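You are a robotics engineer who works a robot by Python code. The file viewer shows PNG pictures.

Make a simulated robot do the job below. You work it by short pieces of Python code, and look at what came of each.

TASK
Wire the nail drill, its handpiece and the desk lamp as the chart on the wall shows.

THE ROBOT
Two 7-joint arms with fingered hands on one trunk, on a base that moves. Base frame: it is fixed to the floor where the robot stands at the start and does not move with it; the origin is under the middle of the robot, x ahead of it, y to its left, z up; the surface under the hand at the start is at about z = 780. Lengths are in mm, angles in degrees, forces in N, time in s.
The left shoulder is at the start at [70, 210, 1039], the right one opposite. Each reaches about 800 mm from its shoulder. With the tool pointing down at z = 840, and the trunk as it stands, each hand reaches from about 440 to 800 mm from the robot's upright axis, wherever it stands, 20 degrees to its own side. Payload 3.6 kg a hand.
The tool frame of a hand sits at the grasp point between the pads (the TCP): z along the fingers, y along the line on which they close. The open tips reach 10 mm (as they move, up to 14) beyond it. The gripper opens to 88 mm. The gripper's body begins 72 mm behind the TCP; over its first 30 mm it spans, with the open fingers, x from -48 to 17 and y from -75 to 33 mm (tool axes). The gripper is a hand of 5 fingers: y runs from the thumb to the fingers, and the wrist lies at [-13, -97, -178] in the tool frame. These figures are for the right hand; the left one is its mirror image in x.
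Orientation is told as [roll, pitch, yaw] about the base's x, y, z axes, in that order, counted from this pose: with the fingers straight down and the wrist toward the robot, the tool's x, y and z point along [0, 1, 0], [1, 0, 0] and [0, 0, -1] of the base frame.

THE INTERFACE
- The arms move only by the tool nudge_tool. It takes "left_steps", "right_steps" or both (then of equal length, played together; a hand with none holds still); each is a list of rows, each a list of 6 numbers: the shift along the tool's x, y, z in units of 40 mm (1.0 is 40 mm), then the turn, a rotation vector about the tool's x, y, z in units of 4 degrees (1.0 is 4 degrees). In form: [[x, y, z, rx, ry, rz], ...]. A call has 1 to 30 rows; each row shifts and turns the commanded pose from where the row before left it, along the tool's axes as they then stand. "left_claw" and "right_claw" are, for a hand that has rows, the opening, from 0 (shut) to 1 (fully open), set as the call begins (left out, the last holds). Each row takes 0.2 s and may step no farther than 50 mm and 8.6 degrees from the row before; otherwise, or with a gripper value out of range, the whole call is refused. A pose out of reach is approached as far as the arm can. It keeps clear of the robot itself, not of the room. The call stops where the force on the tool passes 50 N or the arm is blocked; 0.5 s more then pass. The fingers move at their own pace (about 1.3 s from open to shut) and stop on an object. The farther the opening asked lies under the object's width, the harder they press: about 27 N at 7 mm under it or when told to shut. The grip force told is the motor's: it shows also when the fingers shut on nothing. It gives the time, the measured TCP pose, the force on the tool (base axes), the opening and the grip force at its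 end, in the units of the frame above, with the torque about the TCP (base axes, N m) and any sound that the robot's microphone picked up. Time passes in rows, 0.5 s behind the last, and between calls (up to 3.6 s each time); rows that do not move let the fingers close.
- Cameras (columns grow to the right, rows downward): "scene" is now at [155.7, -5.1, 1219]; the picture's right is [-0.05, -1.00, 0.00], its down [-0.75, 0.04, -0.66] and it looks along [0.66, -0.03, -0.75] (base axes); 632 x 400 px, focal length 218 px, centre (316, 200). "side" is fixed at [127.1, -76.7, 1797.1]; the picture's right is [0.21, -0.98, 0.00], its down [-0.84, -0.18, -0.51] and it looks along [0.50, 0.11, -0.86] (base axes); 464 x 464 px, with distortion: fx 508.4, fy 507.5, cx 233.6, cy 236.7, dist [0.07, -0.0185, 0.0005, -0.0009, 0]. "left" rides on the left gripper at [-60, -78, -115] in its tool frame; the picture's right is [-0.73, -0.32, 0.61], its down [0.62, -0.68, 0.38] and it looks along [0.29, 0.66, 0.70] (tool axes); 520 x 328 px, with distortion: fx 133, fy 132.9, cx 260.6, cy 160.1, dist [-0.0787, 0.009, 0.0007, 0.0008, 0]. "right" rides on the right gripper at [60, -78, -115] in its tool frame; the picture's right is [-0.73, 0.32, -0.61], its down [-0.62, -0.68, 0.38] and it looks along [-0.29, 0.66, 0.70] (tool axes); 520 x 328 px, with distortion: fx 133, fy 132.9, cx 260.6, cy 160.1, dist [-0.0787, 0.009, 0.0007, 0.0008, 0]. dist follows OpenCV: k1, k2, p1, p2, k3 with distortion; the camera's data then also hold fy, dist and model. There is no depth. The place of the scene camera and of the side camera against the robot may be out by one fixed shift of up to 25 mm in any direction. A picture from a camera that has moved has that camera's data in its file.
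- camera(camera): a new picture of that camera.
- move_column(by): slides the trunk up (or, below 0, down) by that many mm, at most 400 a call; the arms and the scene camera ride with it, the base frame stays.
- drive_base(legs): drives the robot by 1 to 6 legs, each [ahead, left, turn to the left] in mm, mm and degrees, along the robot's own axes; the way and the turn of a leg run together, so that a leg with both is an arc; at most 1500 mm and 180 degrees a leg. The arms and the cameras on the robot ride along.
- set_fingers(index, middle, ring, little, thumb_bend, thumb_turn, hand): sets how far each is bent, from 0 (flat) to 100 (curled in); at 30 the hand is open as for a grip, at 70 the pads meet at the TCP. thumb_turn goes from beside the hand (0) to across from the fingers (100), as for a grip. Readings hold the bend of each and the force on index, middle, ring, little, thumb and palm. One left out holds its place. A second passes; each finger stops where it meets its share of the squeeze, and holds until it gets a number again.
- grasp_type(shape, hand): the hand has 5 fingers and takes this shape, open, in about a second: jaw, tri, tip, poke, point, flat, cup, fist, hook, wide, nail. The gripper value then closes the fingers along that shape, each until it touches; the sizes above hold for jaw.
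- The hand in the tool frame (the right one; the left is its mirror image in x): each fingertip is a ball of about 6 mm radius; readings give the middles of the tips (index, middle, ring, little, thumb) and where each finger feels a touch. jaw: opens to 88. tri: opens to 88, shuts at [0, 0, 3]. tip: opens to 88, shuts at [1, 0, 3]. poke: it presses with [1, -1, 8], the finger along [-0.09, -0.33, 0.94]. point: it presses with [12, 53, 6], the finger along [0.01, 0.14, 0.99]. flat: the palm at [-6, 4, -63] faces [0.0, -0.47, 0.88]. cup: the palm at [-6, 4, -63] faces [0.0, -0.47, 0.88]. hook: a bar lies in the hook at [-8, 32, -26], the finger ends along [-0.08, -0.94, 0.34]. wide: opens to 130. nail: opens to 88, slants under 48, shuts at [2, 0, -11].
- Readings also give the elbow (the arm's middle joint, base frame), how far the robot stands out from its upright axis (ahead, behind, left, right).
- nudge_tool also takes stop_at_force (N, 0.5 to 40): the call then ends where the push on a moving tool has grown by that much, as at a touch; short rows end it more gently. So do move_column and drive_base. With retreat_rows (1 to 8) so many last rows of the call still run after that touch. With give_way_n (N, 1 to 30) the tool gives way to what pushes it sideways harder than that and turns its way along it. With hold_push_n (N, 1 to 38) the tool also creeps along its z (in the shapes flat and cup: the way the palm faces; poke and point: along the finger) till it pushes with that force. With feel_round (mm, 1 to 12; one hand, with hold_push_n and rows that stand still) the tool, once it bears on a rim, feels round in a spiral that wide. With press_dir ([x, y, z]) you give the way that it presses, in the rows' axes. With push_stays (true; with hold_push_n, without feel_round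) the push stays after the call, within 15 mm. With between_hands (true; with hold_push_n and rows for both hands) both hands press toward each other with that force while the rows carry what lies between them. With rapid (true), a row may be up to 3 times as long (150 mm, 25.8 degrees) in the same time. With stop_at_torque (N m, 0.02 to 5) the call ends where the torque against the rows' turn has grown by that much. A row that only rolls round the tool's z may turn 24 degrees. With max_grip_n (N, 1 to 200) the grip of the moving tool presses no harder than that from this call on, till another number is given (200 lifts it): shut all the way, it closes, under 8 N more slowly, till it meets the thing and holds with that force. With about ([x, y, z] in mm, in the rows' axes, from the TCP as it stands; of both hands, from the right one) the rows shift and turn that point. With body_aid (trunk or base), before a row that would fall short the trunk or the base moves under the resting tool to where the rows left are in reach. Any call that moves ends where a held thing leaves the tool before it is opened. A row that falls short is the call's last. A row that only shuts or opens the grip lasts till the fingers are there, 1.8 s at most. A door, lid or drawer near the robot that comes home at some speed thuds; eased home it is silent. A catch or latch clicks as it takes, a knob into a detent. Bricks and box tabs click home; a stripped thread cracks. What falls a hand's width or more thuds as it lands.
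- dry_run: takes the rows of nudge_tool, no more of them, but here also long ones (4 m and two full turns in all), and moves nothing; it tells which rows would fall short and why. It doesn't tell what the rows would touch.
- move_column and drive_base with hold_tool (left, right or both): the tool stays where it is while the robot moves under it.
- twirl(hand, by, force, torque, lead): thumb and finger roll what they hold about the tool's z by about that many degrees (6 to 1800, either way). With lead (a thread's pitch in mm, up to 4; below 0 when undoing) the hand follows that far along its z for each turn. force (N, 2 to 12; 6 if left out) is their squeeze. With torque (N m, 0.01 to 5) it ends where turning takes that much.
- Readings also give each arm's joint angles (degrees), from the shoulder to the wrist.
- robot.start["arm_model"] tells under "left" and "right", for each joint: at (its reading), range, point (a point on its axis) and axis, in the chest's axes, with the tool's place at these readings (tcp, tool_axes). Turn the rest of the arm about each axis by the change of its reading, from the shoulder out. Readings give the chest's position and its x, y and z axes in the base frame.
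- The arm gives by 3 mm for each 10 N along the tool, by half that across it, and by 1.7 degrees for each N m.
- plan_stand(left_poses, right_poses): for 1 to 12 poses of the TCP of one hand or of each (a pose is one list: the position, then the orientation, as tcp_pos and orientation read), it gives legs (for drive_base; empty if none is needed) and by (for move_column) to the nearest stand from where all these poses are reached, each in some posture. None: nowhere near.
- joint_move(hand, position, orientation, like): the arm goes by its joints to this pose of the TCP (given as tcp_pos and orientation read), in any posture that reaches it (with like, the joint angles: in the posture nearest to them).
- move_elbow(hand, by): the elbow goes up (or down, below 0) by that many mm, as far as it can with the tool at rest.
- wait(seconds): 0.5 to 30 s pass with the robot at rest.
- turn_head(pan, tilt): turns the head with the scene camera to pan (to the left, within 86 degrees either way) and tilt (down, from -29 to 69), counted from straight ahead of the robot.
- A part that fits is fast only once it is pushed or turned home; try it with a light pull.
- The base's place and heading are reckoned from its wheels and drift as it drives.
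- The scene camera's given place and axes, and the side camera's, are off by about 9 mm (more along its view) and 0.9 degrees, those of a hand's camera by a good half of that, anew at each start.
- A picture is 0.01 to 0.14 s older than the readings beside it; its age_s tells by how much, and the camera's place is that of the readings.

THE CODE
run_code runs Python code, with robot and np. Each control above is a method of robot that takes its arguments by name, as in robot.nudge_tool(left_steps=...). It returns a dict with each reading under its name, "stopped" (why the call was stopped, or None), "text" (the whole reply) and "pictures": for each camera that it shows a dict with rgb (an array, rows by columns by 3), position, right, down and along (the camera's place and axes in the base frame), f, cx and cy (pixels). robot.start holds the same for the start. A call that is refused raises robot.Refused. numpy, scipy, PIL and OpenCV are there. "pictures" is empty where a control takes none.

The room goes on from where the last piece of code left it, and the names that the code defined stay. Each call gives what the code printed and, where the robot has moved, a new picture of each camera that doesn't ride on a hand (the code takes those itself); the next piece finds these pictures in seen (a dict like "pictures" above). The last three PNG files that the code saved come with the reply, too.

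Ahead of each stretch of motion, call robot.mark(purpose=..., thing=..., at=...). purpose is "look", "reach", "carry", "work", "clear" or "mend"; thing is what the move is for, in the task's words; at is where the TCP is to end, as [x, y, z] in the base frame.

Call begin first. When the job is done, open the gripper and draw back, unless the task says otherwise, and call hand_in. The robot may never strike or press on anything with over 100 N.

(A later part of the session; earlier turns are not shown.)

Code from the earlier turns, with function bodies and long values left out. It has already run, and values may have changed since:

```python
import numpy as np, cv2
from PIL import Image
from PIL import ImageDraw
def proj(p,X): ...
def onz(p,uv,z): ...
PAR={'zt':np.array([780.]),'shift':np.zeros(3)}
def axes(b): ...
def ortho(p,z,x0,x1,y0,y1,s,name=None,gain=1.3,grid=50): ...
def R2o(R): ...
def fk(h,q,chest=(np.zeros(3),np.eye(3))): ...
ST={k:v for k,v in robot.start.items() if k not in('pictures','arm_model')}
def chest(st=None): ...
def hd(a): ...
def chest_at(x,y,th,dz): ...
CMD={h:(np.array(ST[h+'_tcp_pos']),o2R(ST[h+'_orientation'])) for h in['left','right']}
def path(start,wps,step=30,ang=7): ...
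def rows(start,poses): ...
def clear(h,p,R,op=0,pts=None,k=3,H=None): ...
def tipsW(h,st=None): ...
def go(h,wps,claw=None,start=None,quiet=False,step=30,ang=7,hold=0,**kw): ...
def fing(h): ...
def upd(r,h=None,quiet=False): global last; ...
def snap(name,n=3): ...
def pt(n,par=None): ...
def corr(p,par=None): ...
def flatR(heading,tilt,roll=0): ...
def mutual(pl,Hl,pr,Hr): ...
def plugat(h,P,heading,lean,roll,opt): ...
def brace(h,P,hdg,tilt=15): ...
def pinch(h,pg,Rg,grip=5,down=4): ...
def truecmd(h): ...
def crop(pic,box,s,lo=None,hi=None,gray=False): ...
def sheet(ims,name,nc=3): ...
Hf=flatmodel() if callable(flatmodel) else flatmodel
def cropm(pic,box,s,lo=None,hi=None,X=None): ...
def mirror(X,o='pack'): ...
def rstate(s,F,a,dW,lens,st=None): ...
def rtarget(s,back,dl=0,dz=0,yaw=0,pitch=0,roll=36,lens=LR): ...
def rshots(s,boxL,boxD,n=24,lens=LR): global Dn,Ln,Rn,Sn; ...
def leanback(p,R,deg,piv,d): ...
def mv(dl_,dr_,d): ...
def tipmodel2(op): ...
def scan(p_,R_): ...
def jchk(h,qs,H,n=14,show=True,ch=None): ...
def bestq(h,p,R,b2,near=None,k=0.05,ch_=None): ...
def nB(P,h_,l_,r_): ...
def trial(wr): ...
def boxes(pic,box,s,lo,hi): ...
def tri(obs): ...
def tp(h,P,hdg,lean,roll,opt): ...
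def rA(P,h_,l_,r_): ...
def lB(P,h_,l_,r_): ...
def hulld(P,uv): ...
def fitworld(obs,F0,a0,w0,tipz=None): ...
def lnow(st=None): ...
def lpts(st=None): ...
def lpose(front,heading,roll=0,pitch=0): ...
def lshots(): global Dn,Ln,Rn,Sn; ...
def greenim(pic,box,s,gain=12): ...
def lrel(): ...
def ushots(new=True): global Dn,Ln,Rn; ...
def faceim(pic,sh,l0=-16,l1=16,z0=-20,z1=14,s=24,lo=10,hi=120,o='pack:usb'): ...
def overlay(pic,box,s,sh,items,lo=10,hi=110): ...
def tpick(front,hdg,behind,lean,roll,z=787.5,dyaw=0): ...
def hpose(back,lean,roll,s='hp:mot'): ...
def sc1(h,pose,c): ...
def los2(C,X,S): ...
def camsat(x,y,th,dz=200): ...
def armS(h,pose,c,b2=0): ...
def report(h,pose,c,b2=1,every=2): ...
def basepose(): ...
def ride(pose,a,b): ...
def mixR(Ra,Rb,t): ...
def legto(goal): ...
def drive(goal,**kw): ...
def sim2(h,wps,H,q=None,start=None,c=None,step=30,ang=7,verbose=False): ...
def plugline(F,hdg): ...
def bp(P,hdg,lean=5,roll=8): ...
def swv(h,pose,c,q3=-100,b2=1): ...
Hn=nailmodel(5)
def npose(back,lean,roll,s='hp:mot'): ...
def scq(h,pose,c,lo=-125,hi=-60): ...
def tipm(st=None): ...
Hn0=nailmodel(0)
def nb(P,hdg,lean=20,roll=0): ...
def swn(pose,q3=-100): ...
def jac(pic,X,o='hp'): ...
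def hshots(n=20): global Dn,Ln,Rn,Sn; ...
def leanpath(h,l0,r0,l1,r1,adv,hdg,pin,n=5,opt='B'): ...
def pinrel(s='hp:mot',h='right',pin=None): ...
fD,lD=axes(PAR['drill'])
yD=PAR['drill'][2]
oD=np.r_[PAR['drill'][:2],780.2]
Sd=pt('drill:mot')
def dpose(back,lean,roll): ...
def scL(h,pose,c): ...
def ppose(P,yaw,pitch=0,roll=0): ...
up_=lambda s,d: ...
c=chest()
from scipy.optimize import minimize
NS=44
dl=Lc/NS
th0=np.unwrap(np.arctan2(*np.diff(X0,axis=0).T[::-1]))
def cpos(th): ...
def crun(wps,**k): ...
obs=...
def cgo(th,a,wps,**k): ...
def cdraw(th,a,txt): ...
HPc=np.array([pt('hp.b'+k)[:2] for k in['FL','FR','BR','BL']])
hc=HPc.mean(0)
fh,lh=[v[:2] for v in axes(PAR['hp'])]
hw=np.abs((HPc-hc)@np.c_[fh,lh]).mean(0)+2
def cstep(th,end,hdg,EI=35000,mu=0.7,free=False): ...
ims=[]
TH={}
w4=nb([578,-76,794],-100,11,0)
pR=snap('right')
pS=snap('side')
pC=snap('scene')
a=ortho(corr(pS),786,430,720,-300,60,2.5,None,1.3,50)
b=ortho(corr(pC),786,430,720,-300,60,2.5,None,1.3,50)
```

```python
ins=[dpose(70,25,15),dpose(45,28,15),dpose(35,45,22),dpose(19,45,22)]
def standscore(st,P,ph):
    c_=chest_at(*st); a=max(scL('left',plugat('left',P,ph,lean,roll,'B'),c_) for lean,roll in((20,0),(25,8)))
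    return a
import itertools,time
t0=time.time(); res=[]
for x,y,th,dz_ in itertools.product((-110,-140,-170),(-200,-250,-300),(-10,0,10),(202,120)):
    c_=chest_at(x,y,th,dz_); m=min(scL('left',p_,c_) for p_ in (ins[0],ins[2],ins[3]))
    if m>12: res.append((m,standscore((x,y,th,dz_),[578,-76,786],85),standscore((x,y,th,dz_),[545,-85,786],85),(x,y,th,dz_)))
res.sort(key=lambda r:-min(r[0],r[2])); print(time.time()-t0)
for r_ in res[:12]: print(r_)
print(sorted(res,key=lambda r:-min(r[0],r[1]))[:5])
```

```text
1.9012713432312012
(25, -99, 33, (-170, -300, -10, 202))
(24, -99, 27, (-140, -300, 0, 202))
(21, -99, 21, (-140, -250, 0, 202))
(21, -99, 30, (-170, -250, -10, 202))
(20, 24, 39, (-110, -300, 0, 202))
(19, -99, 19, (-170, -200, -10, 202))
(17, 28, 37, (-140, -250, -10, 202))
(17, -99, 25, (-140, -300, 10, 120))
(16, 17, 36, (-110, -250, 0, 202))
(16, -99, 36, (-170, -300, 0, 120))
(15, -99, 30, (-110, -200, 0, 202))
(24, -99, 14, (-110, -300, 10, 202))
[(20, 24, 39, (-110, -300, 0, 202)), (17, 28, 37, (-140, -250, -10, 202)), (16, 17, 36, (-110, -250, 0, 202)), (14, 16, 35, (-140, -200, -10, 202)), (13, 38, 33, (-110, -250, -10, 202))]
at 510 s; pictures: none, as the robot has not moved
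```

```python
w5=nb([556,-82,790],-100,12,0); w6=nb([553,-82,782],-100,12,0)
robot.mark(purpose='carry',thing='blue plug',at=[float(v) for v in w6[0]])
r=go('right',[(*w5,10,5),(*w6,2,5)],stop_at_force=1.5,max_grip_n=6); fing('right'); print(tipsW('right')[[0,4]].round(1))
```

```text
t 512.3 stopped: stopped in row 6 (right hand): the force on the tool changed by as much as was asked; the commanded pose now lies on the row's line, as far along as the tool got
  right [555.2, -86.5, 779.2] [-11.8, -0.1, -9.9] F [-0.7, 0.0, 0.8] T [-0.04, 0.0, 0.03] open 7.4 grip 5.8 q [46.0, 9.0, -70.0, 62.0, 7.0, -69.0, 62.0]
  > right joints allow a turn about the tool's z of: [40.0, -90.0]
  > stopped in row 6 (right hand): the force on the tool changed by as much as was asked; the commanded pose now lies on the row's line, as far along as the tool got
  tips [[2.8, 7.0, -10.3], [2.4, -12.9, -12.7]] ff [6.1, 0.0, 0.0, 0.0, 5.7, 0.1] touch [[2.4, 4.3, -9.1], None, None, None, [0.9, -9.4, -10.3]]
[[562.9 -82.9 788.7]
 [543.3 -79.4 791.1]]
at 512 s; pictures: scene, side
```

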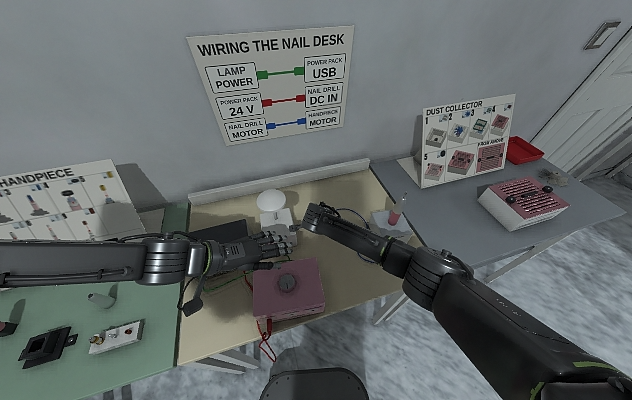

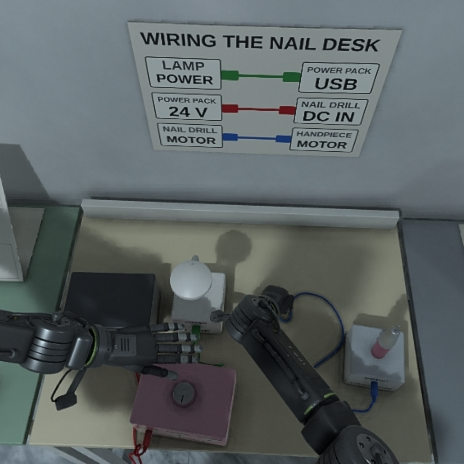

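```python
p0,R0=CMD['right']
robot.mark(purpose='clear',thing='blue plug',at=[float(v) for v in p0+[0,-8,35]])
r=go('right',[(p0+[0,0,0.2],R0),(p0+[0,0,0.4],R0),(p0+[0,0,0.6],R0),(p0+[0,0,12],R0,6,5),(p0+[0,-8,35],R0,14,5)],claw=0.25,hold=1)
pR=snap('right'); pS=snap('side'); pL=snap('left')
a=ortho(corr(pS),786,430,720,-300,60,2.5,None,1.3,50); b=ortho(corr(pR),786,430,720,-300,60,2.5,None,1.3,50)
sheet([a,b],'o.png',2); crop(pR,(180,120,330,270),6).save('h.png')
```

```text
t 515.1 stopped: None
  right [554.5, -96.4, 814.6] [-11.8, -0.1, -9.9] F [0.6, -0.2, -0.1] T [-0.03, 0.01, 0.04] open 22.1 grip 0.0 q [47.0, 12.0, -68.0, 70.0, 9.0, -74.0, 60.0]
  > right joints allow a turn about the tool's z of: [10.0, -100.0]
at 515 s; pictures: scene, side, o.png, h.png
```

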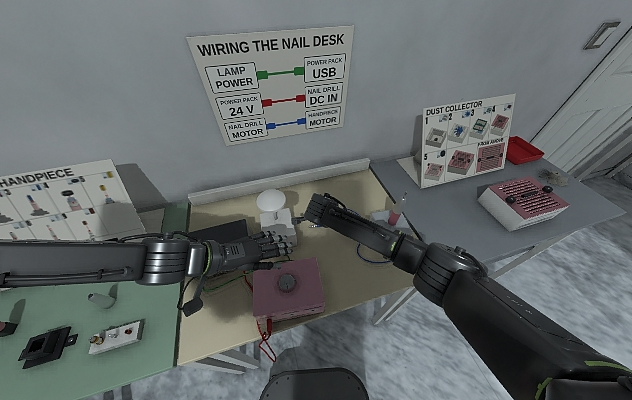

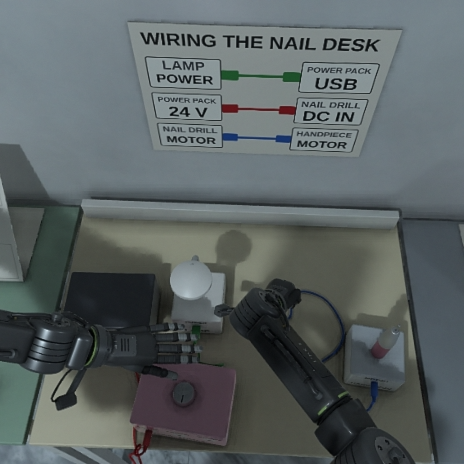

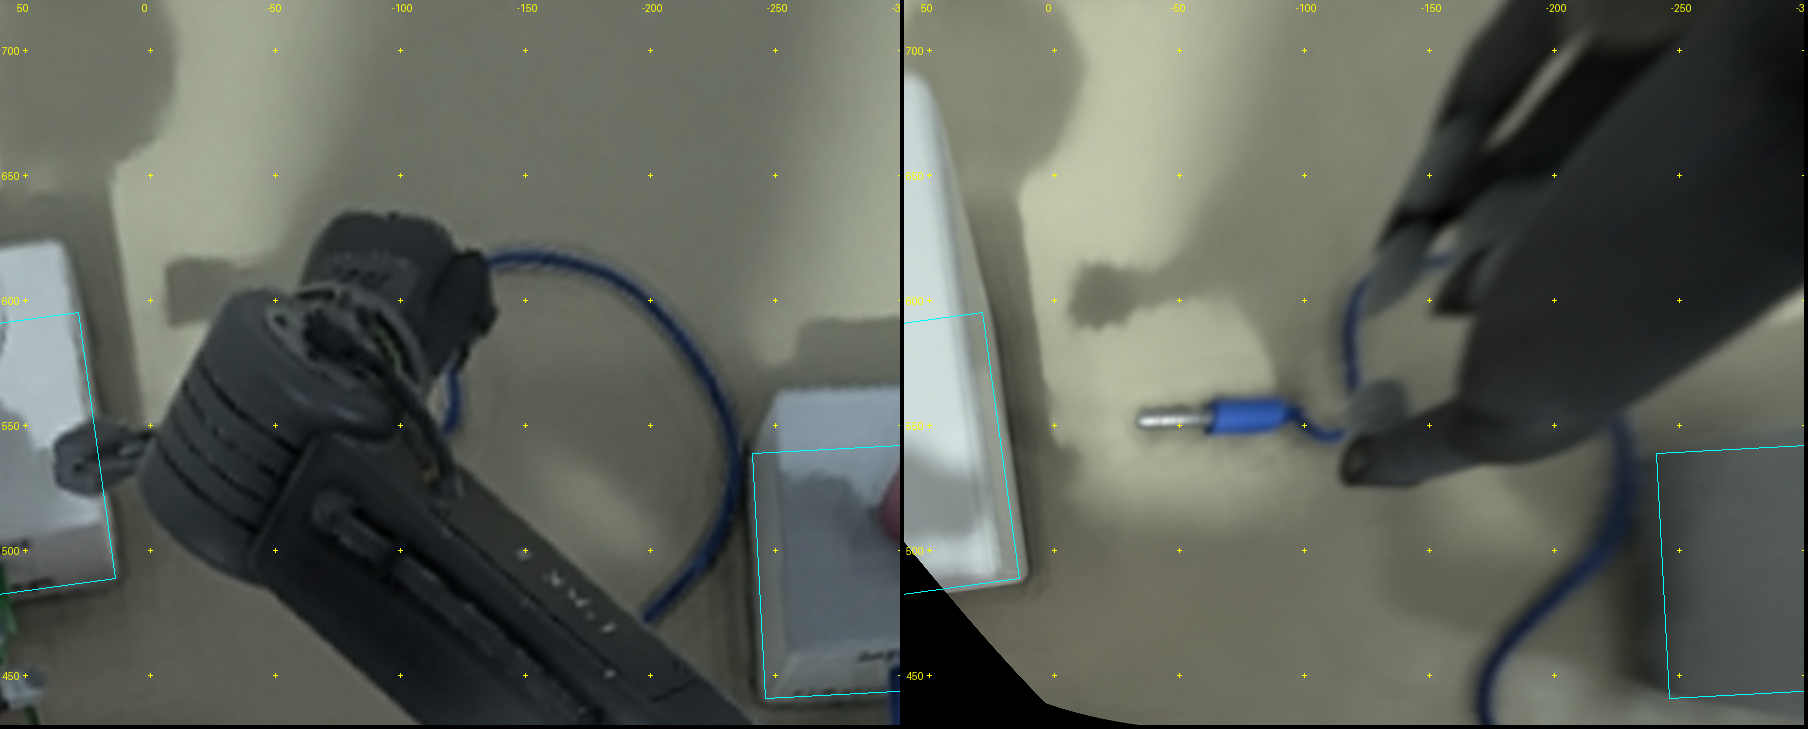

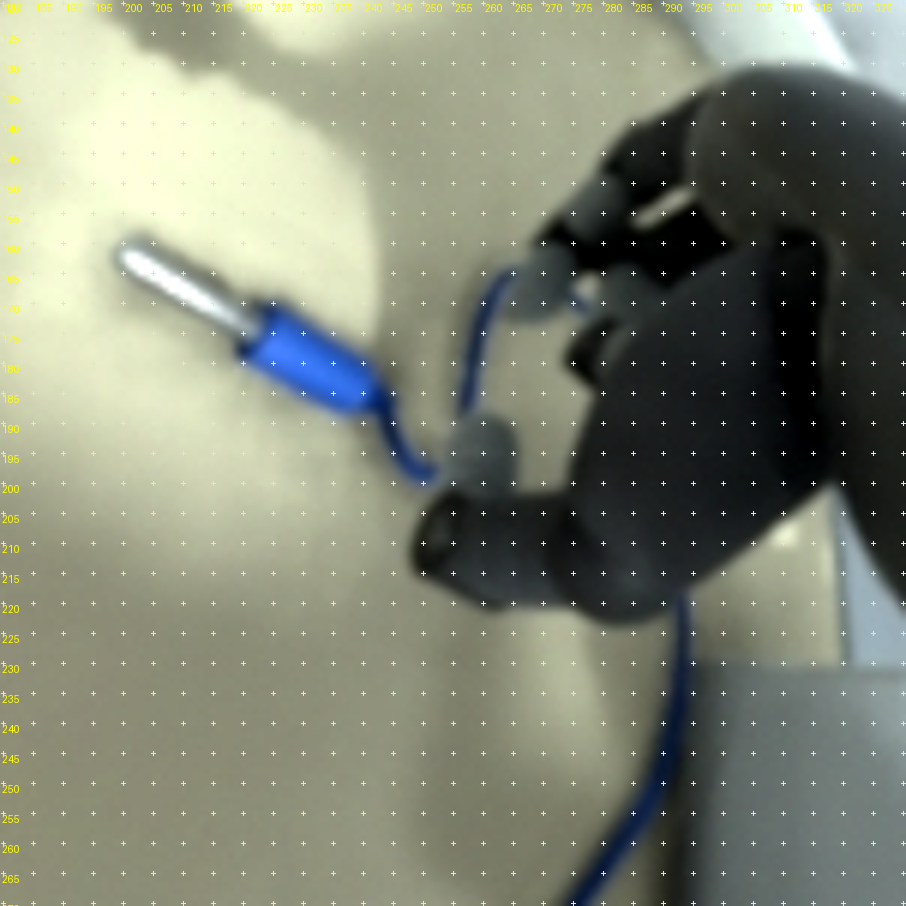

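```python
Q=np.array([onz(corr(pR),uv,786) for uv in [(200,161.5),(221,173.5),(240,185)]]); print(Q.round(1))
Fb=Q[1][:2]; d=Q[0]-Q[2]; hb=np.degrees(np.arctan2(d[1],d[0])); print(hb)
Pb=np.r_[Fb,786]-hd(hb)*19
print(oD,fD,lD,Sd,yD)
def bpose(fwd,lat,hdg,tilt=15,up=0): return brace('right',np.r_[(oD+fD*fwd+lD*lat)[:2],867+6+up],hdg,tilt)
for hdg in (60,70,80,90):
    print(hdg,[(fwd,mutual(ins[3],Hn0,bpose(fwd,-52,hdg),Hf),clear('right',*bpose(fwd,-52,hdg),0,None,2,Hf)[1]) for fwd in(70,85)])
res=[]
for x,y,th in itertools.product((-80,-110,-140,-170),(-220,-260,-300,-340),(-10,-5,0,5,10)):
    c_=chest_at(x,y,th,202); m=min(scL('left',p_,c_) for p_ in (ins[0],ins[2],ins[3]))
    if m>14:
        a=standscore((x,y,th,202),Pb,hb); b=scq('right',bpose(75,-52,75),c_,-125,-40); res.append((min(m,a,b),m,a,b,(x,y,th)))
res.sort(reverse=True)
for r_ in res[:10]: print(r_)
```

```text
[[551.8 -33.7 786. ]
 [553.3 -60.5 786. ]
 [554.1 -90.3 786. ]]
92.36889438099723
[276.70567168  42.26992172 780.2       ] [0.99875225 0.04993948 0.        ] [-0.04993948  0.99875225  0.        ] [277.27924635 -12.95446793 820.74038436] 2.862512068851424
60 [(70, (12, 'little', 'thumb'), (24, 'knob', 'index')), (85, (24, 'little', 'thumb'), (23, 'knob', 'index'))]
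70 [(70, (20, 'little', 'thumb'), (28, 'knob', 'index')), (85, (32, 'little', 'thumb'), (27, 'knob', 'index'))]
80 [(70, (25, 'little', 'thumb'), (28, 'knob', 'middle')), (85, (38, 'little', 'thumb'), (31, 'knob', 'index'))]
90 [(70, (33, 'little', 'thumb'), (28, 'knob', 'middle')), (85, (45, 'little', 'thumb'), (34, 'knob', 'middle'))]
(24, 24, 32, 30, (-80, -340, 10))
(22, 26, 25, 22, (-110, -340, 5))
(22, 22, 37, 24, (-80, -340, 5))
(22, 22, 23, 30, (-110, -300, 5))
(20, 20, 37, 24, (-110, -300, 0))
(20, 20, 27, 37, (-80, -300, 10))
(19, 19, 27, 22, (-140, -260, -5))
(18, 20, 35, 18, (-80, -340, 0))
(18, 18, 34, 31, (-80, -300, 5))
(18, 18, 21, 45, (-80, -260, 10))
at 515 s; pictures: none, as the robot has not moved
```

```python
goal=(-110,-305,2); a0=np.array(ST['robot x, y, heading']); print(a0,{k:v for k,v in ST.items() if 'out' in k})
parkA=(np.array([255,-420,935.]),flatR(55,15,-4))
park0=ride(parkA,np.array(goal,float),a0); print(park0[0].round(),R2o(park0[1]).round())
p0,R0=CMD['right']
wp=[(p0+[-30,-25,45],mixR(R0,park0[1],0.2)),park0]
q=sim2('right',wp,Hn,verbose=False); print(mutual(CMD['left'],Hf,park0,Hf),mutual(CMD['left'],Hn,park0,Hf),[mutual(CMD['left'],Hf,p_,Hn)[0] for p_ in path(CMD['right'],wp)])
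for t in np.linspace(0,1,7):
    b=a0+(np.array(goal)-a0)*t; print(round(t,2),clear('left',*ride(CMD['left'],a0,b),0,None,1,Hn),clear('right',*ride(park0,a0,b),0,None,1,Hf))
cN=chest_at(*goal,202); L1=ride(CMD['left'],a0,np.array(goal,float)); print(L1[0].round(),R2o(L1[1]).round())
pgL,RgL=plugat('left',Pb,hb,22,5,'B')
qL=sim2('left',[(pgL+[-90,-30,90],mixR(L1[1],RgL,0.7)),(pgL+[0,0,30],RgL),(pgL,RgL)],Hn,start=L1,c=cN,verbose=True)
```

```text
[-29.1  25.5  -4.7] {'stands out': [647.0, 267.0, 536.0, 325.0], "right joints allow a turn about the tool's z of": [10.0, -100.0], "left joints allow a turn about the tool's z of": [10.0, -60.0]}
[ 320. -131.  935.] [ -4. -13.  50.]
n 10 min clear ((45, 'head', 'cam'), [540, -107, 837]) min margin (5, [38, 71, -72, 139, 32, -35, 26]) end [38, 71, -72, 139, 32, -35, 26]
(84, 'index', 'index') (122, 'index', 'index') [49, 52, 58, 76, 101, 121, 119, 117, 117, 123]
0.0 [(63, 'drill', 'thumb')] [(103, 'drill', 'index')]
0.17 [(50, 'knob', 'thumb')] [(124, 'drill', 'index')]
0.33 [(46, 'knob', 'thumb')] [(136, 'piece', 'little')]
0.5 [(59, 'knob', 'thumb')] [(127, 'piece', 'little')]
0.67 [(63, 'drill', 'thumb')] [(135, 'piece', 'little')]
0.83 [(84, 'drill', 'thumb')] [(150, 'piece', 'ring')]
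1.0 [(122, 'drill', 'thumb')] [(175, 'piece', 'ring')]
[ 269. -180.  930.] [  4. -10. -65.]
((110, 'drill', 'thumb'), [293, -171, 922], 17, [95, 57, -130, 127, 30, -21, 43])
((100, 'drill', 'thumb'), [318, -161, 914], 20, [92, 56, -127, 124, 30, -25, 47])
((92, 'drill', 'thumb'), [342, -151, 906], 22, [91, 53, -125, 120, 30, -29, 50])
((84, 'drill', 'thumb'), [366, -142, 898], 24, [89, 51, -123, 115, 31, -33, 54])
((76, 'drill', 'thumb'), [390, -132, 890], 25, [88, 48, -122, 111, 32, -37, 56])
((68, 'drill', 'thumb'), [415, -122, 882], 26, [87, 44, -121, 105, 34, -40, 59])
((62, 'drill', 'thumb'), [439, -113, 874], 26, [86, 40, -121, 99, 37, -43, 60])
((62, 'drill', 'thumb'), [463, -103, 866], 27, [85, 36, -120, 91, 40, -45, 61])
((70, 'drill', 'thumb'), [486, -95, 851], 27, [83, 31, -120, 82, 42, -46, 62])
((85, 'drill', 'thumb'), [508, -88, 836], 27, [81, 26, -120, 72, 46, -47, 61])
((77, 'lamp', 'little'), [531, -80, 821], 28, [77, 20, -119, 59, 50, -46, 58])
((67, 'hp', 'cam'), [553, -73, 806], 29, [72, 12, -118, 40, 56, -45, 52])
((50, 'hp', 'cam'), [553, -73, 776], 23, [66, 6, -117, 25, 60, -40, 45])
at 515 s; pictures: none, as the robot has not moved
```

```python
goal=(-106,-305,2)
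parkA=(np.array([300,-450,925.]),flatR(55,15,-4)); park0=ride(parkA,np.array(goal,float),a0)
wp=[(p0+[-30,-25,45],mixR(R0,park0[1],0.2)),park0]
q=sim2('right',wp,Hn); print([clear('right',*ride(park0,a0,a0+(np.array(goal)-a0)*t),0,None,1,Hf)[0] for t in(0,.3,.5,.7,1)])
robot.mark(purpose='clear',thing='blue plug',at=[float(v) for v in park0[0]])
r=go('right',wp)
r=upd(robot.grasp_type(shape='flat',hand='right'),'right',True)
pgL,RgL=plugat('left',Pb,hb,22,5,'B')
robot.mark(purpose='reach',thing='blue plug',at=[float(v) for v in pgL])
r=upd(robot.grasp_type(shape='nail',hand='left'),'left',True)
pS0=snap('side'); pC0=snap('scene')
r=drive(goal)
pC=snap('scene'); pS=snap('side'); pL=snap('left'); pR=snap('right')
```

```text
n 10 min clear ((45, 'head', 'cam'), [540, -107, 837]) min margin (7, [46, 20, -68, 81, 12, -74, 56]) end [43, 72, -74, 129, 47, -27, 12]
[(109, 'drill', 'index'), (88, 'piece', 'little'), (82, 'piece', 'little'), (97, 'piece', 'ring'), (149, 'hp', 'middle')]
t 517.6 stopped: None
  right [356.4, -165.9, 926.1] [-4.2, -13.1, 50.3] F [-0.7, 0.2, 0.1] T [0.0, -0.04, -0.01] open 22.1 grip 0.0 q [42.0, 72.0, -73.0, 130.0, 46.0, -28.0, 13.0]
  > right joints allow a turn about the tool's z of: [60.0, 0.0]
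t 521.9 stopped: None
  left [274.7, -181.5, 926.2] [4.0, -10.4, -64.8] F [0.4, -0.2, -0.1] T [0.0, 0.01, -0.01] open 80.8 grip 0.0 q [97.0, 59.0, -134.0, 130.0, 30.0, -16.0, 40.0]
  right [302.7, -451.4, 926.3] [-4.3, -13.0, 57.5] F [-0.9, 0.6, -1.1] T [-0.01, 0.0, 0.02] open 0.1 grip 0.1 q [42.0, 72.0, -73.0, 130.0, 46.0, -28.0, 13.0]
base [-109.2 -312.     2.6]
at 529 s; pictures: scene, side
```

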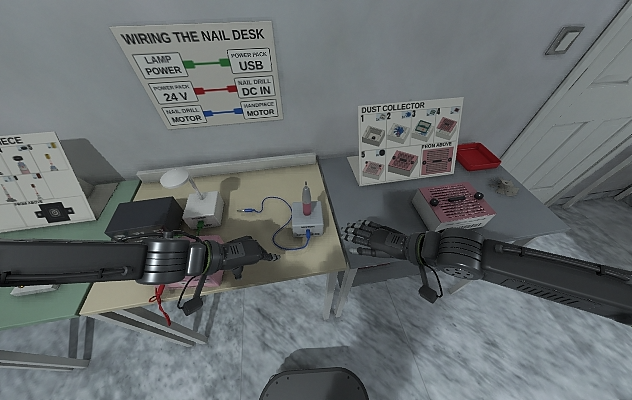

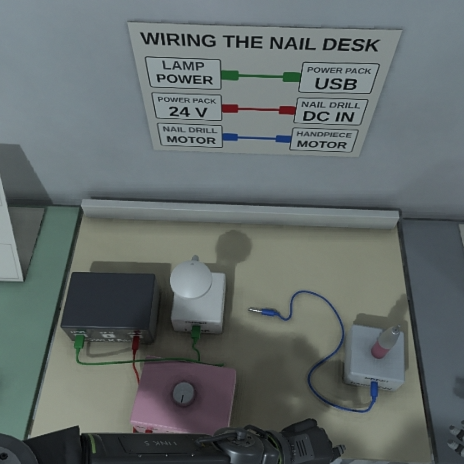

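```python
a=boxes(pC,(100,185,235,250),13,0,255); b=boxes(pC,(230,175,345,255),13,0,255)
a.save('a.png'); b.save('b.png')
sheet([Image.fromarray(pL['rgb']).resize((1040,656),Image.BICUBIC),Image.fromarray(pR['rgb']).resize((1040,656),Image.BICUBIC)],'h.png',1)
```

```text
at 529 s; pictures: a.png, b.png, h.png
```

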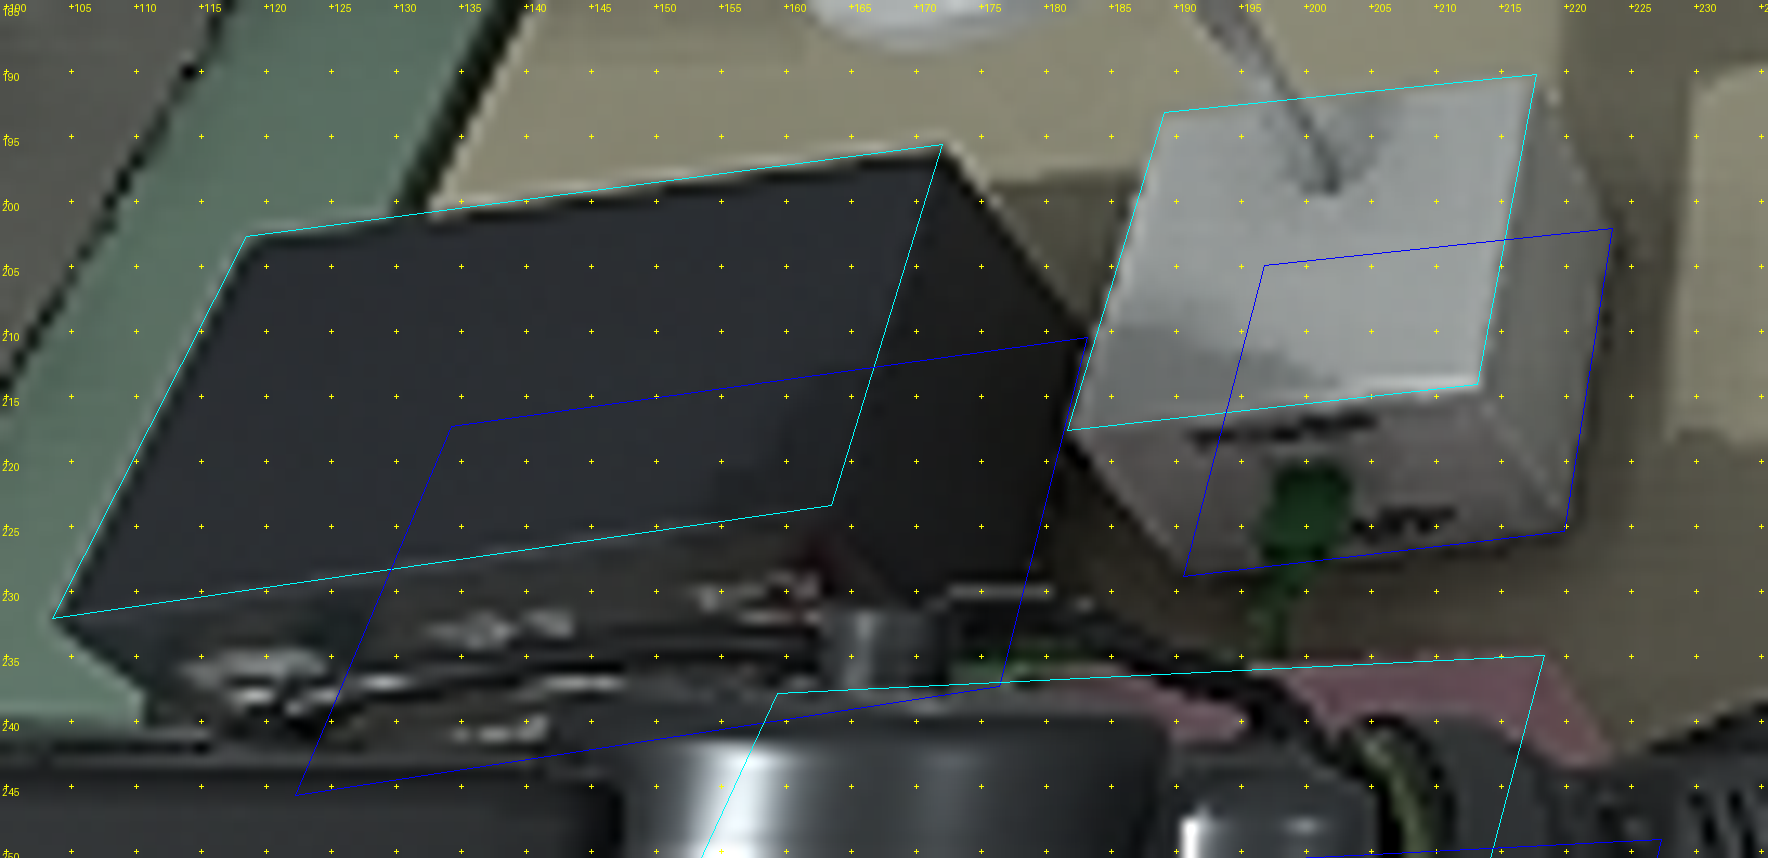

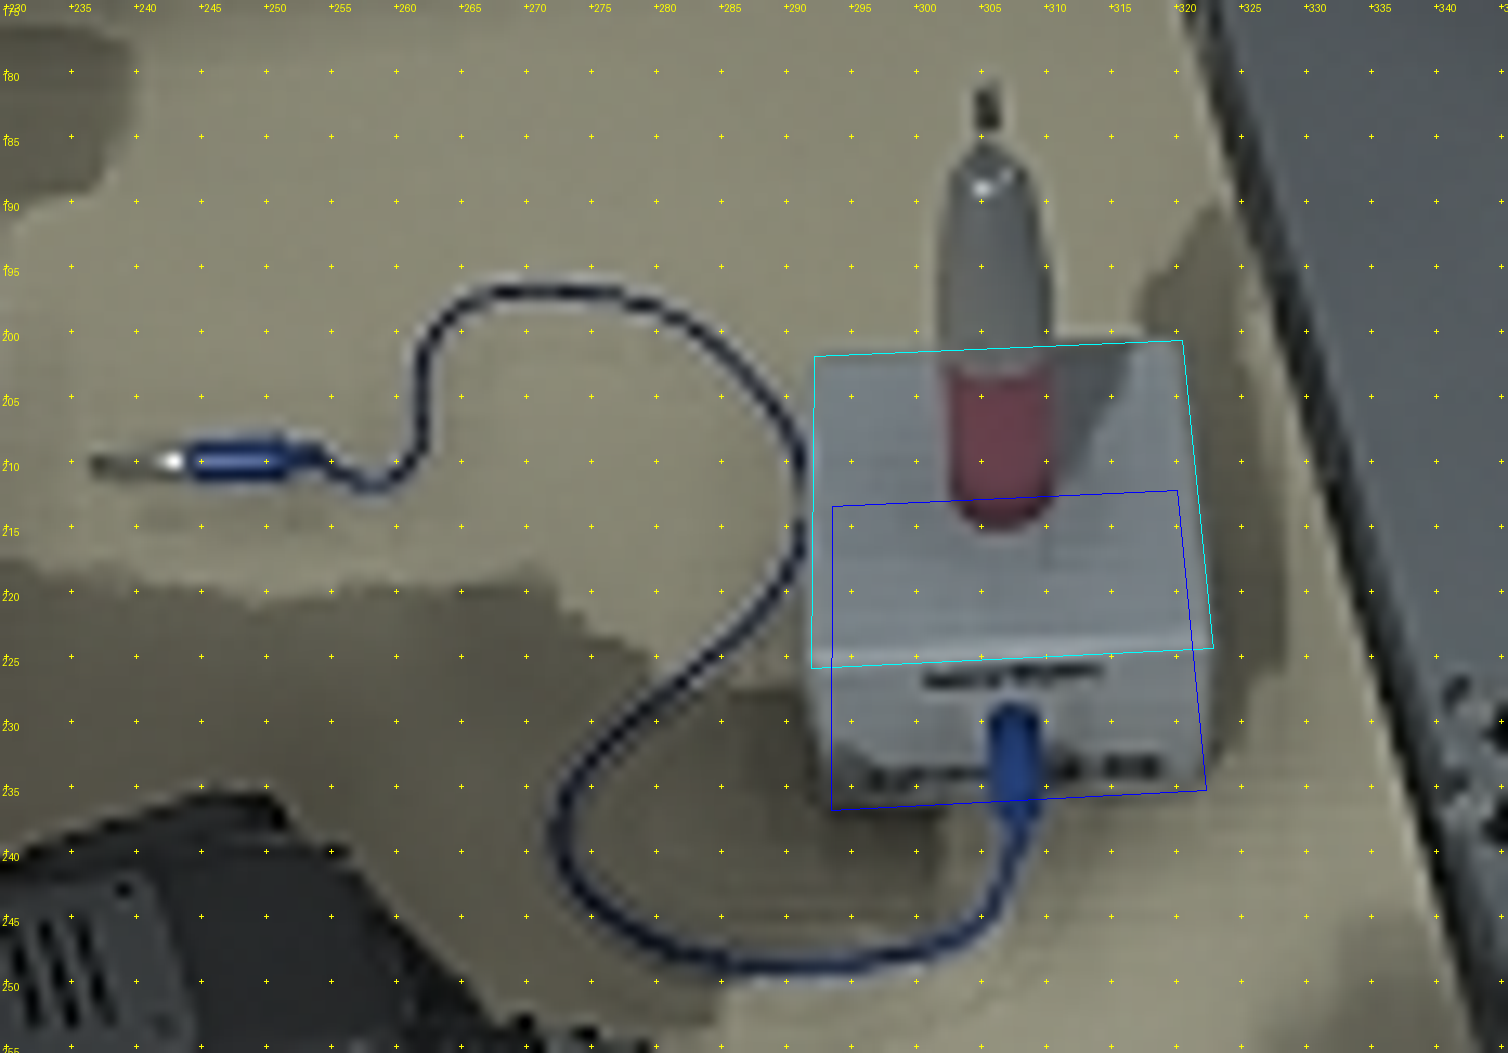

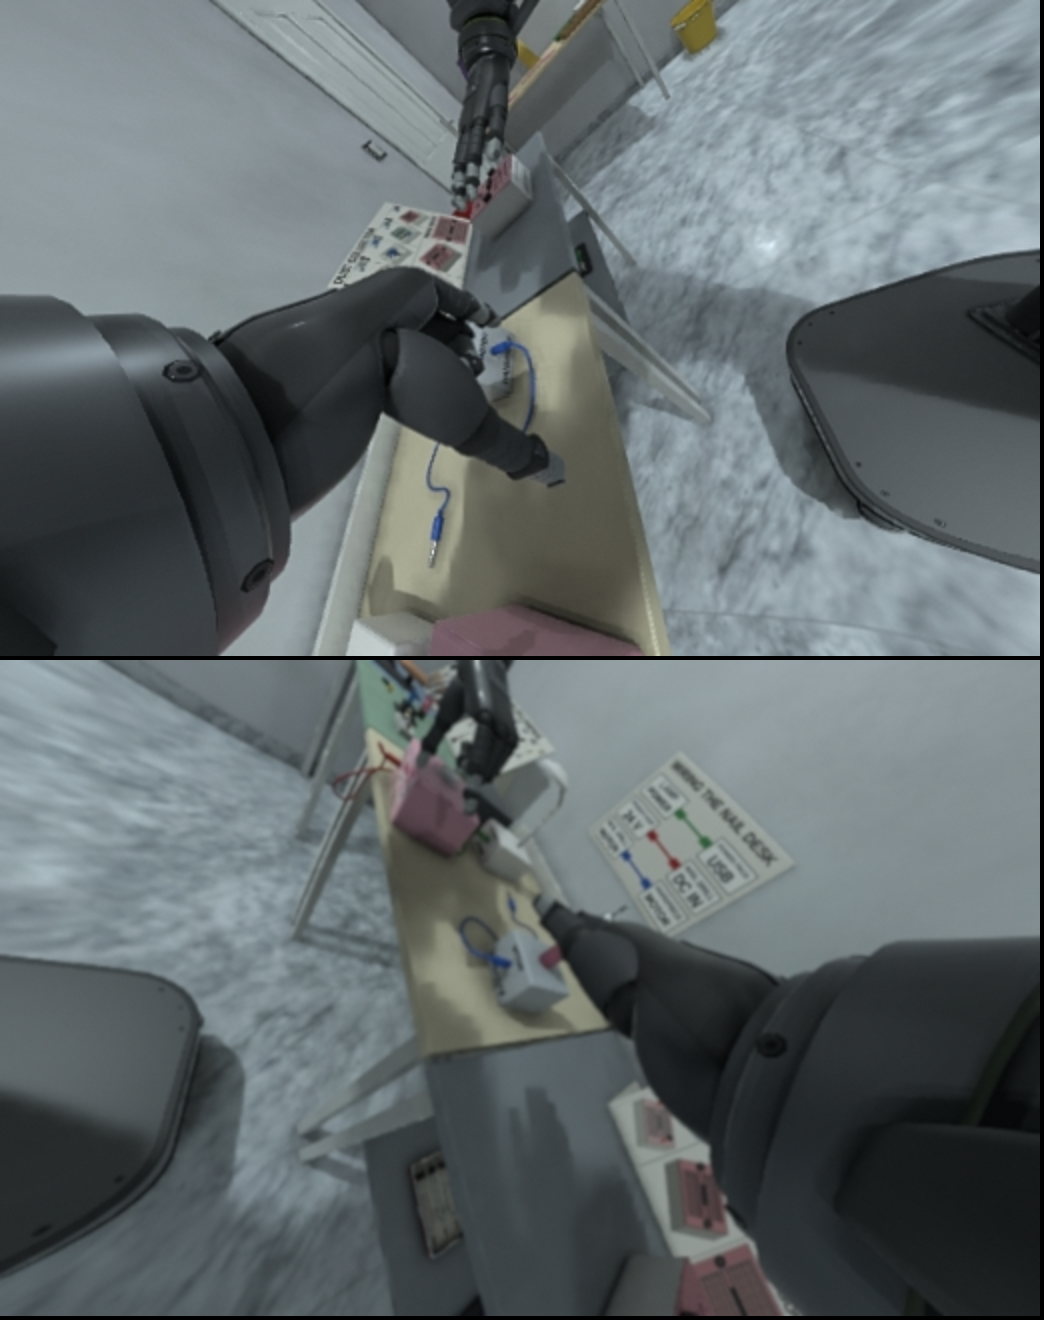

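```python
c=chest()
for p_,uvs in ((pC,[(236.7,210.3),(244,210),(251.8,209.7)]),(pL,[(215.5,283),(217.5,270),(219,258)])):
    Q=np.array([onz(corr(p_),uv,786) for uv in uvs]); d=Q[0]-Q[-1]; print(Q.round(1).tolist(),np.degrees(np.arctan2(d[1],d[0])).round(1))
CMD['left']=(truecmd('left'),CMD['left'][1]); CMD['right']=(truecmd('right'),CMD['right'][1])
pgL,RgL=plugat('left',Pb,hb,22,5,'B')
wp=[(pgL+[-90,-30,85],mixR(CMD['left'][1],RgL,0.75)),(pgL+[0,0,28],RgL)]
q=sim2('left',wp+[(pgL,RgL)],Hn)
print([(lean,roll,scL('left',plugat('left',Pb,hb,lean,roll,'B'),c)) for lean,roll in((22,5),(22,0),(25,0),(25,5),(28,3))])
ps=path(CMD['left'],wp+[(pgL,RgL)]); print(robot.dry_run(left_steps=rows(CMD['left'],ps))['text'][:300])
```

```text
[[550.6, -32.8, 786.0], [551.8, -59.2, 786.0], [552.9, -87.5, 786.0]] 92.5
[[552.7, -28.7, 786.0], [555.3, -56.9, 786.0], [559.9, -84.3, 786.0]] 97.3
n 13 min clear ((50, 'hp', 'cam'), [553, -73, 776]) min margin (17, [94, 57, -129, 127, 30, -21, 44]) end [67, 8, -116, 30, 57, -41, 47]
[(22, 5, 27), (22, 0, 36), (25, 0, 34), (25, 5, 25), (28, 3, 26)]
every row is in reach
left fingertips at the last pose, as now bent (base frame): [[602.0, -72.0, 772.0], [555.0, -81.0, 817.0], [552.0, -72.0, 829.0], [552.0, -65.0, 838.0], [504.0, -76.0, 781.0]]
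at 533 s; pictures: scene, side
```

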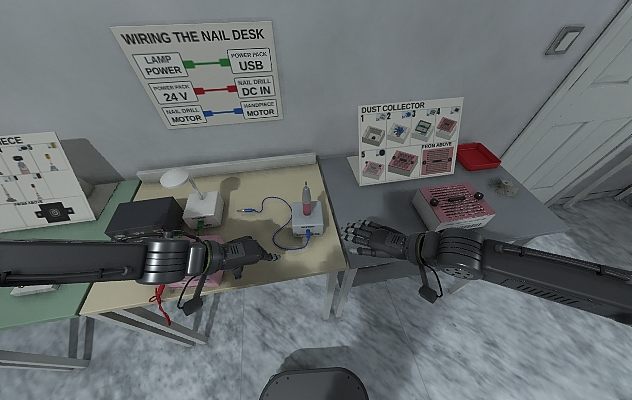

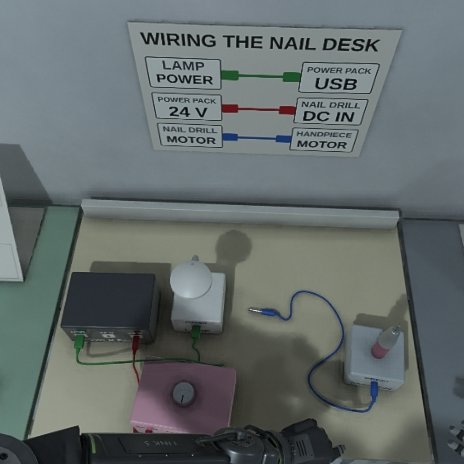

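```python
Fb=np.array([552.8,-59.8]); hb=92.5; Pb=np.r_[Fb,786]-hd(hb)*19
pgL,RgL=plugat('left',Pb,hb,24,1,'B')
wp=[(pgL+[-90,-30,85],mixR(CMD['left'][1],RgL,0.75)),(pgL+[0,0,26],RgL)]
robot.mark(purpose='reach',thing='blue plug',at=[float(v) for v in pgL])
r=go('left',wp,claw=0.25,hold=1)
pL=snap('left'); pS=snap('side'); pC=snap('scene')
X=np.array(plugline(np.r_[Fb,786],hb)); ims=[]
for p_ in (pL,pC,pS):
    uv=proj(corr(p_),X); m=uv.mean(0).astype(int); w=45 if p_ is pL else 22; s=7 if p_ is pL else 14
    ims.append(cropm(p_,(m[0]-w,m[1]-w,m[0]+w,m[1]+w),s,X=X))
sheet(ims,'c.png',3); print(tipsW('left')[[0,4]].round(1))
```

```text
t 536.5 stopped: None
  left [554.3, -73.8, 802.0] [23.7, 0.8, 2.2] F [-0.7, -0.3, -0.5] T [0.02, -0.03, 0.02] open 23.1 grip 0.0 q [70.0, 15.0, -112.0, 46.0, 42.0, -48.0, 58.0]
  > left joints allow a turn about the tool's z of: [30.0, -30.0]
[[571.4 -79.6 809.8]
 [536.5 -80.5 812.3]]
at 537 s; pictures: scene, side, c.png
```

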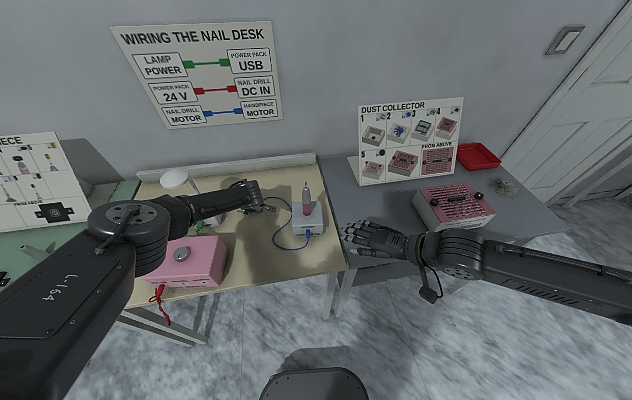

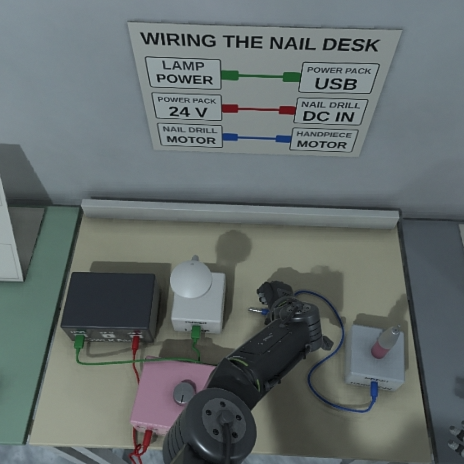

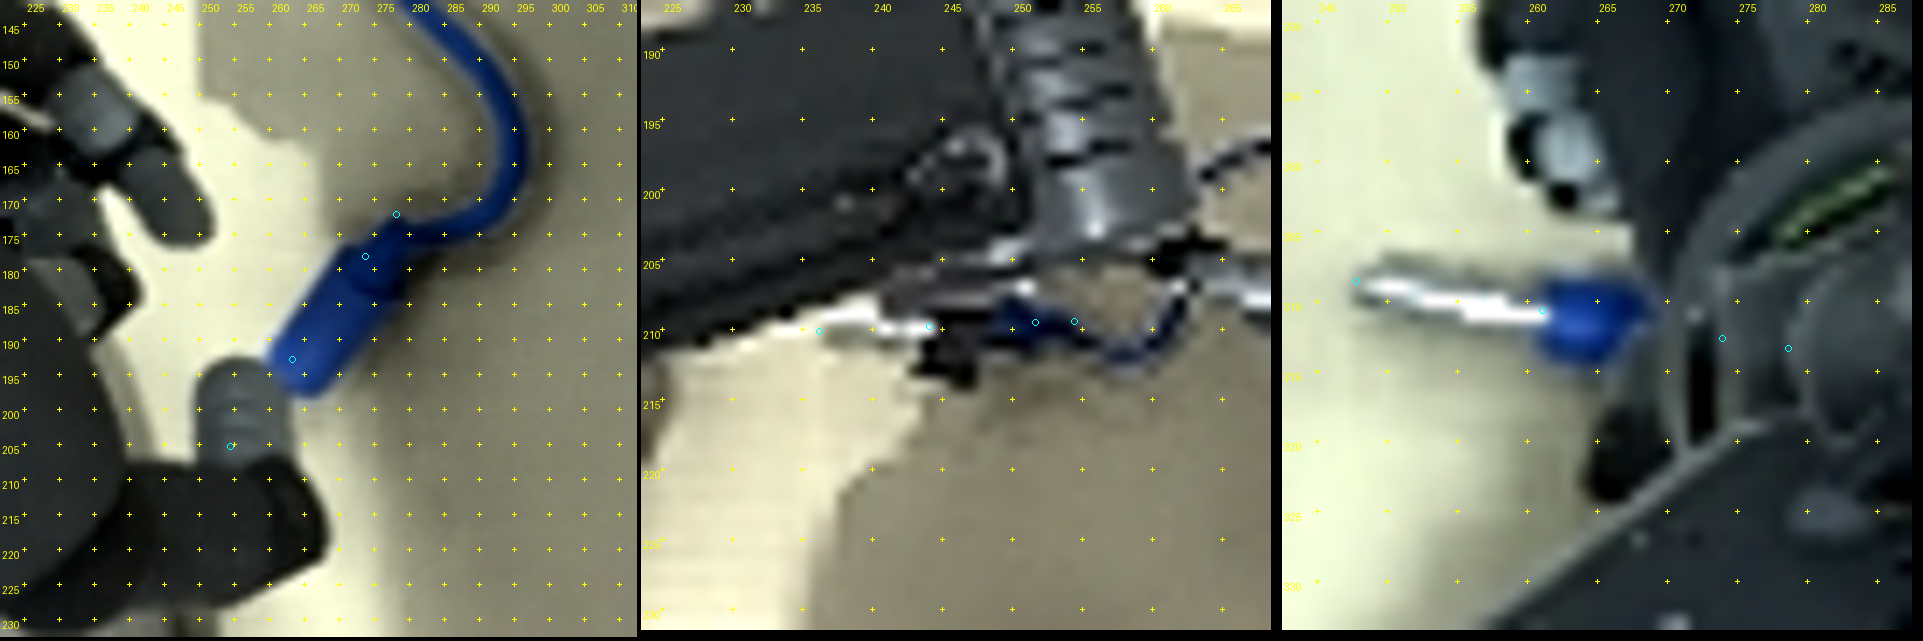

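```python
Q=np.array([onz(corr(pL),uv,786) for uv in [(263.7,194.3),(275,179.3)]]); print(Q.round(1))
Fb=np.array([551.8,-59.8]); hb=92.5; Pb=np.r_[Fb,786]-hd(hb)*19
pgL,RgL=plugat('left',Pb,hb,24,1,'B')
pCd=pC; pSd=pS
ok=pinch('left',pgL,RgL,grip=5,down=5)
pL=snap('left'); X=np.array(plugline(np.r_[Fb,786],hb))
cropm(pL,(215,140,305,230),8,X=X).save('c.png')
cropm(pCd,(140,265,225,300),16,X=np.array([pt('drill:mot'),pt('drill.tFR'),pt('drill.bFR'),pt('drill.tFL'),pt('drill.bFL')])).save('d.png')
```

```text
[[550.9 -59.4 786. ]
 [551.7 -88.2 786. ]]
t 539.0 stopped: stopped in row 9 (left hand): the force on the tool changed by as much as was asked; the commanded pose now lies on the row's line, as far along as the tool got
  left [554.6, -74.9, 778.5] [23.7, 0.9, 2.2] F [-0.1, -0.8, 2.3] T [0.01, -0.01, -0.03] open 21.2 grip 0.0 q [66.0, 11.0, -112.0, 37.0, 42.0, -44.0, 57.0]
  > left joints allow a turn about the tool's z of: [20.0, -20.0]
  > stopped in row 9 (left hand): the force on the tool changed by as much as was asked; the commanded pose now lies on the row's line, as far along as the tool got
[[571.1 -80.1 786.2]
 [536.  -81.1 789.1]] [2.1, 0.1, 0.0, 0.0, 0.0, 0.0]
t 541.5 stopped: None
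  left [554.8, -74.6, 778.1] [23.6, 0.8, 2.3] F [0.1, -0.3, 3.2] T [0.01, 0.02, 0.0] open 8.4 grip 5.0 q [66.0, 11.0, -111.0, 37.0, 42.0, -44.0, 57.0]
  > left joints allow a turn about the tool's z of: [20.0, -20.0]
  tips [[-3.7, 7.8, -10.4], [-1.6, -12.2, -11.7]] ff [7.7, 0.0, 0.1, 0.1, 5.2, 0.1] touch [[-4.0, 3.2, -7.3], None, None, None, [-1.9, -7.9, -10.8]]
[[563.  -81.8 786. ]
 [543.  -81.2 788.4]]
at 541 s; pictures: scene, side, c.png, d.png
```

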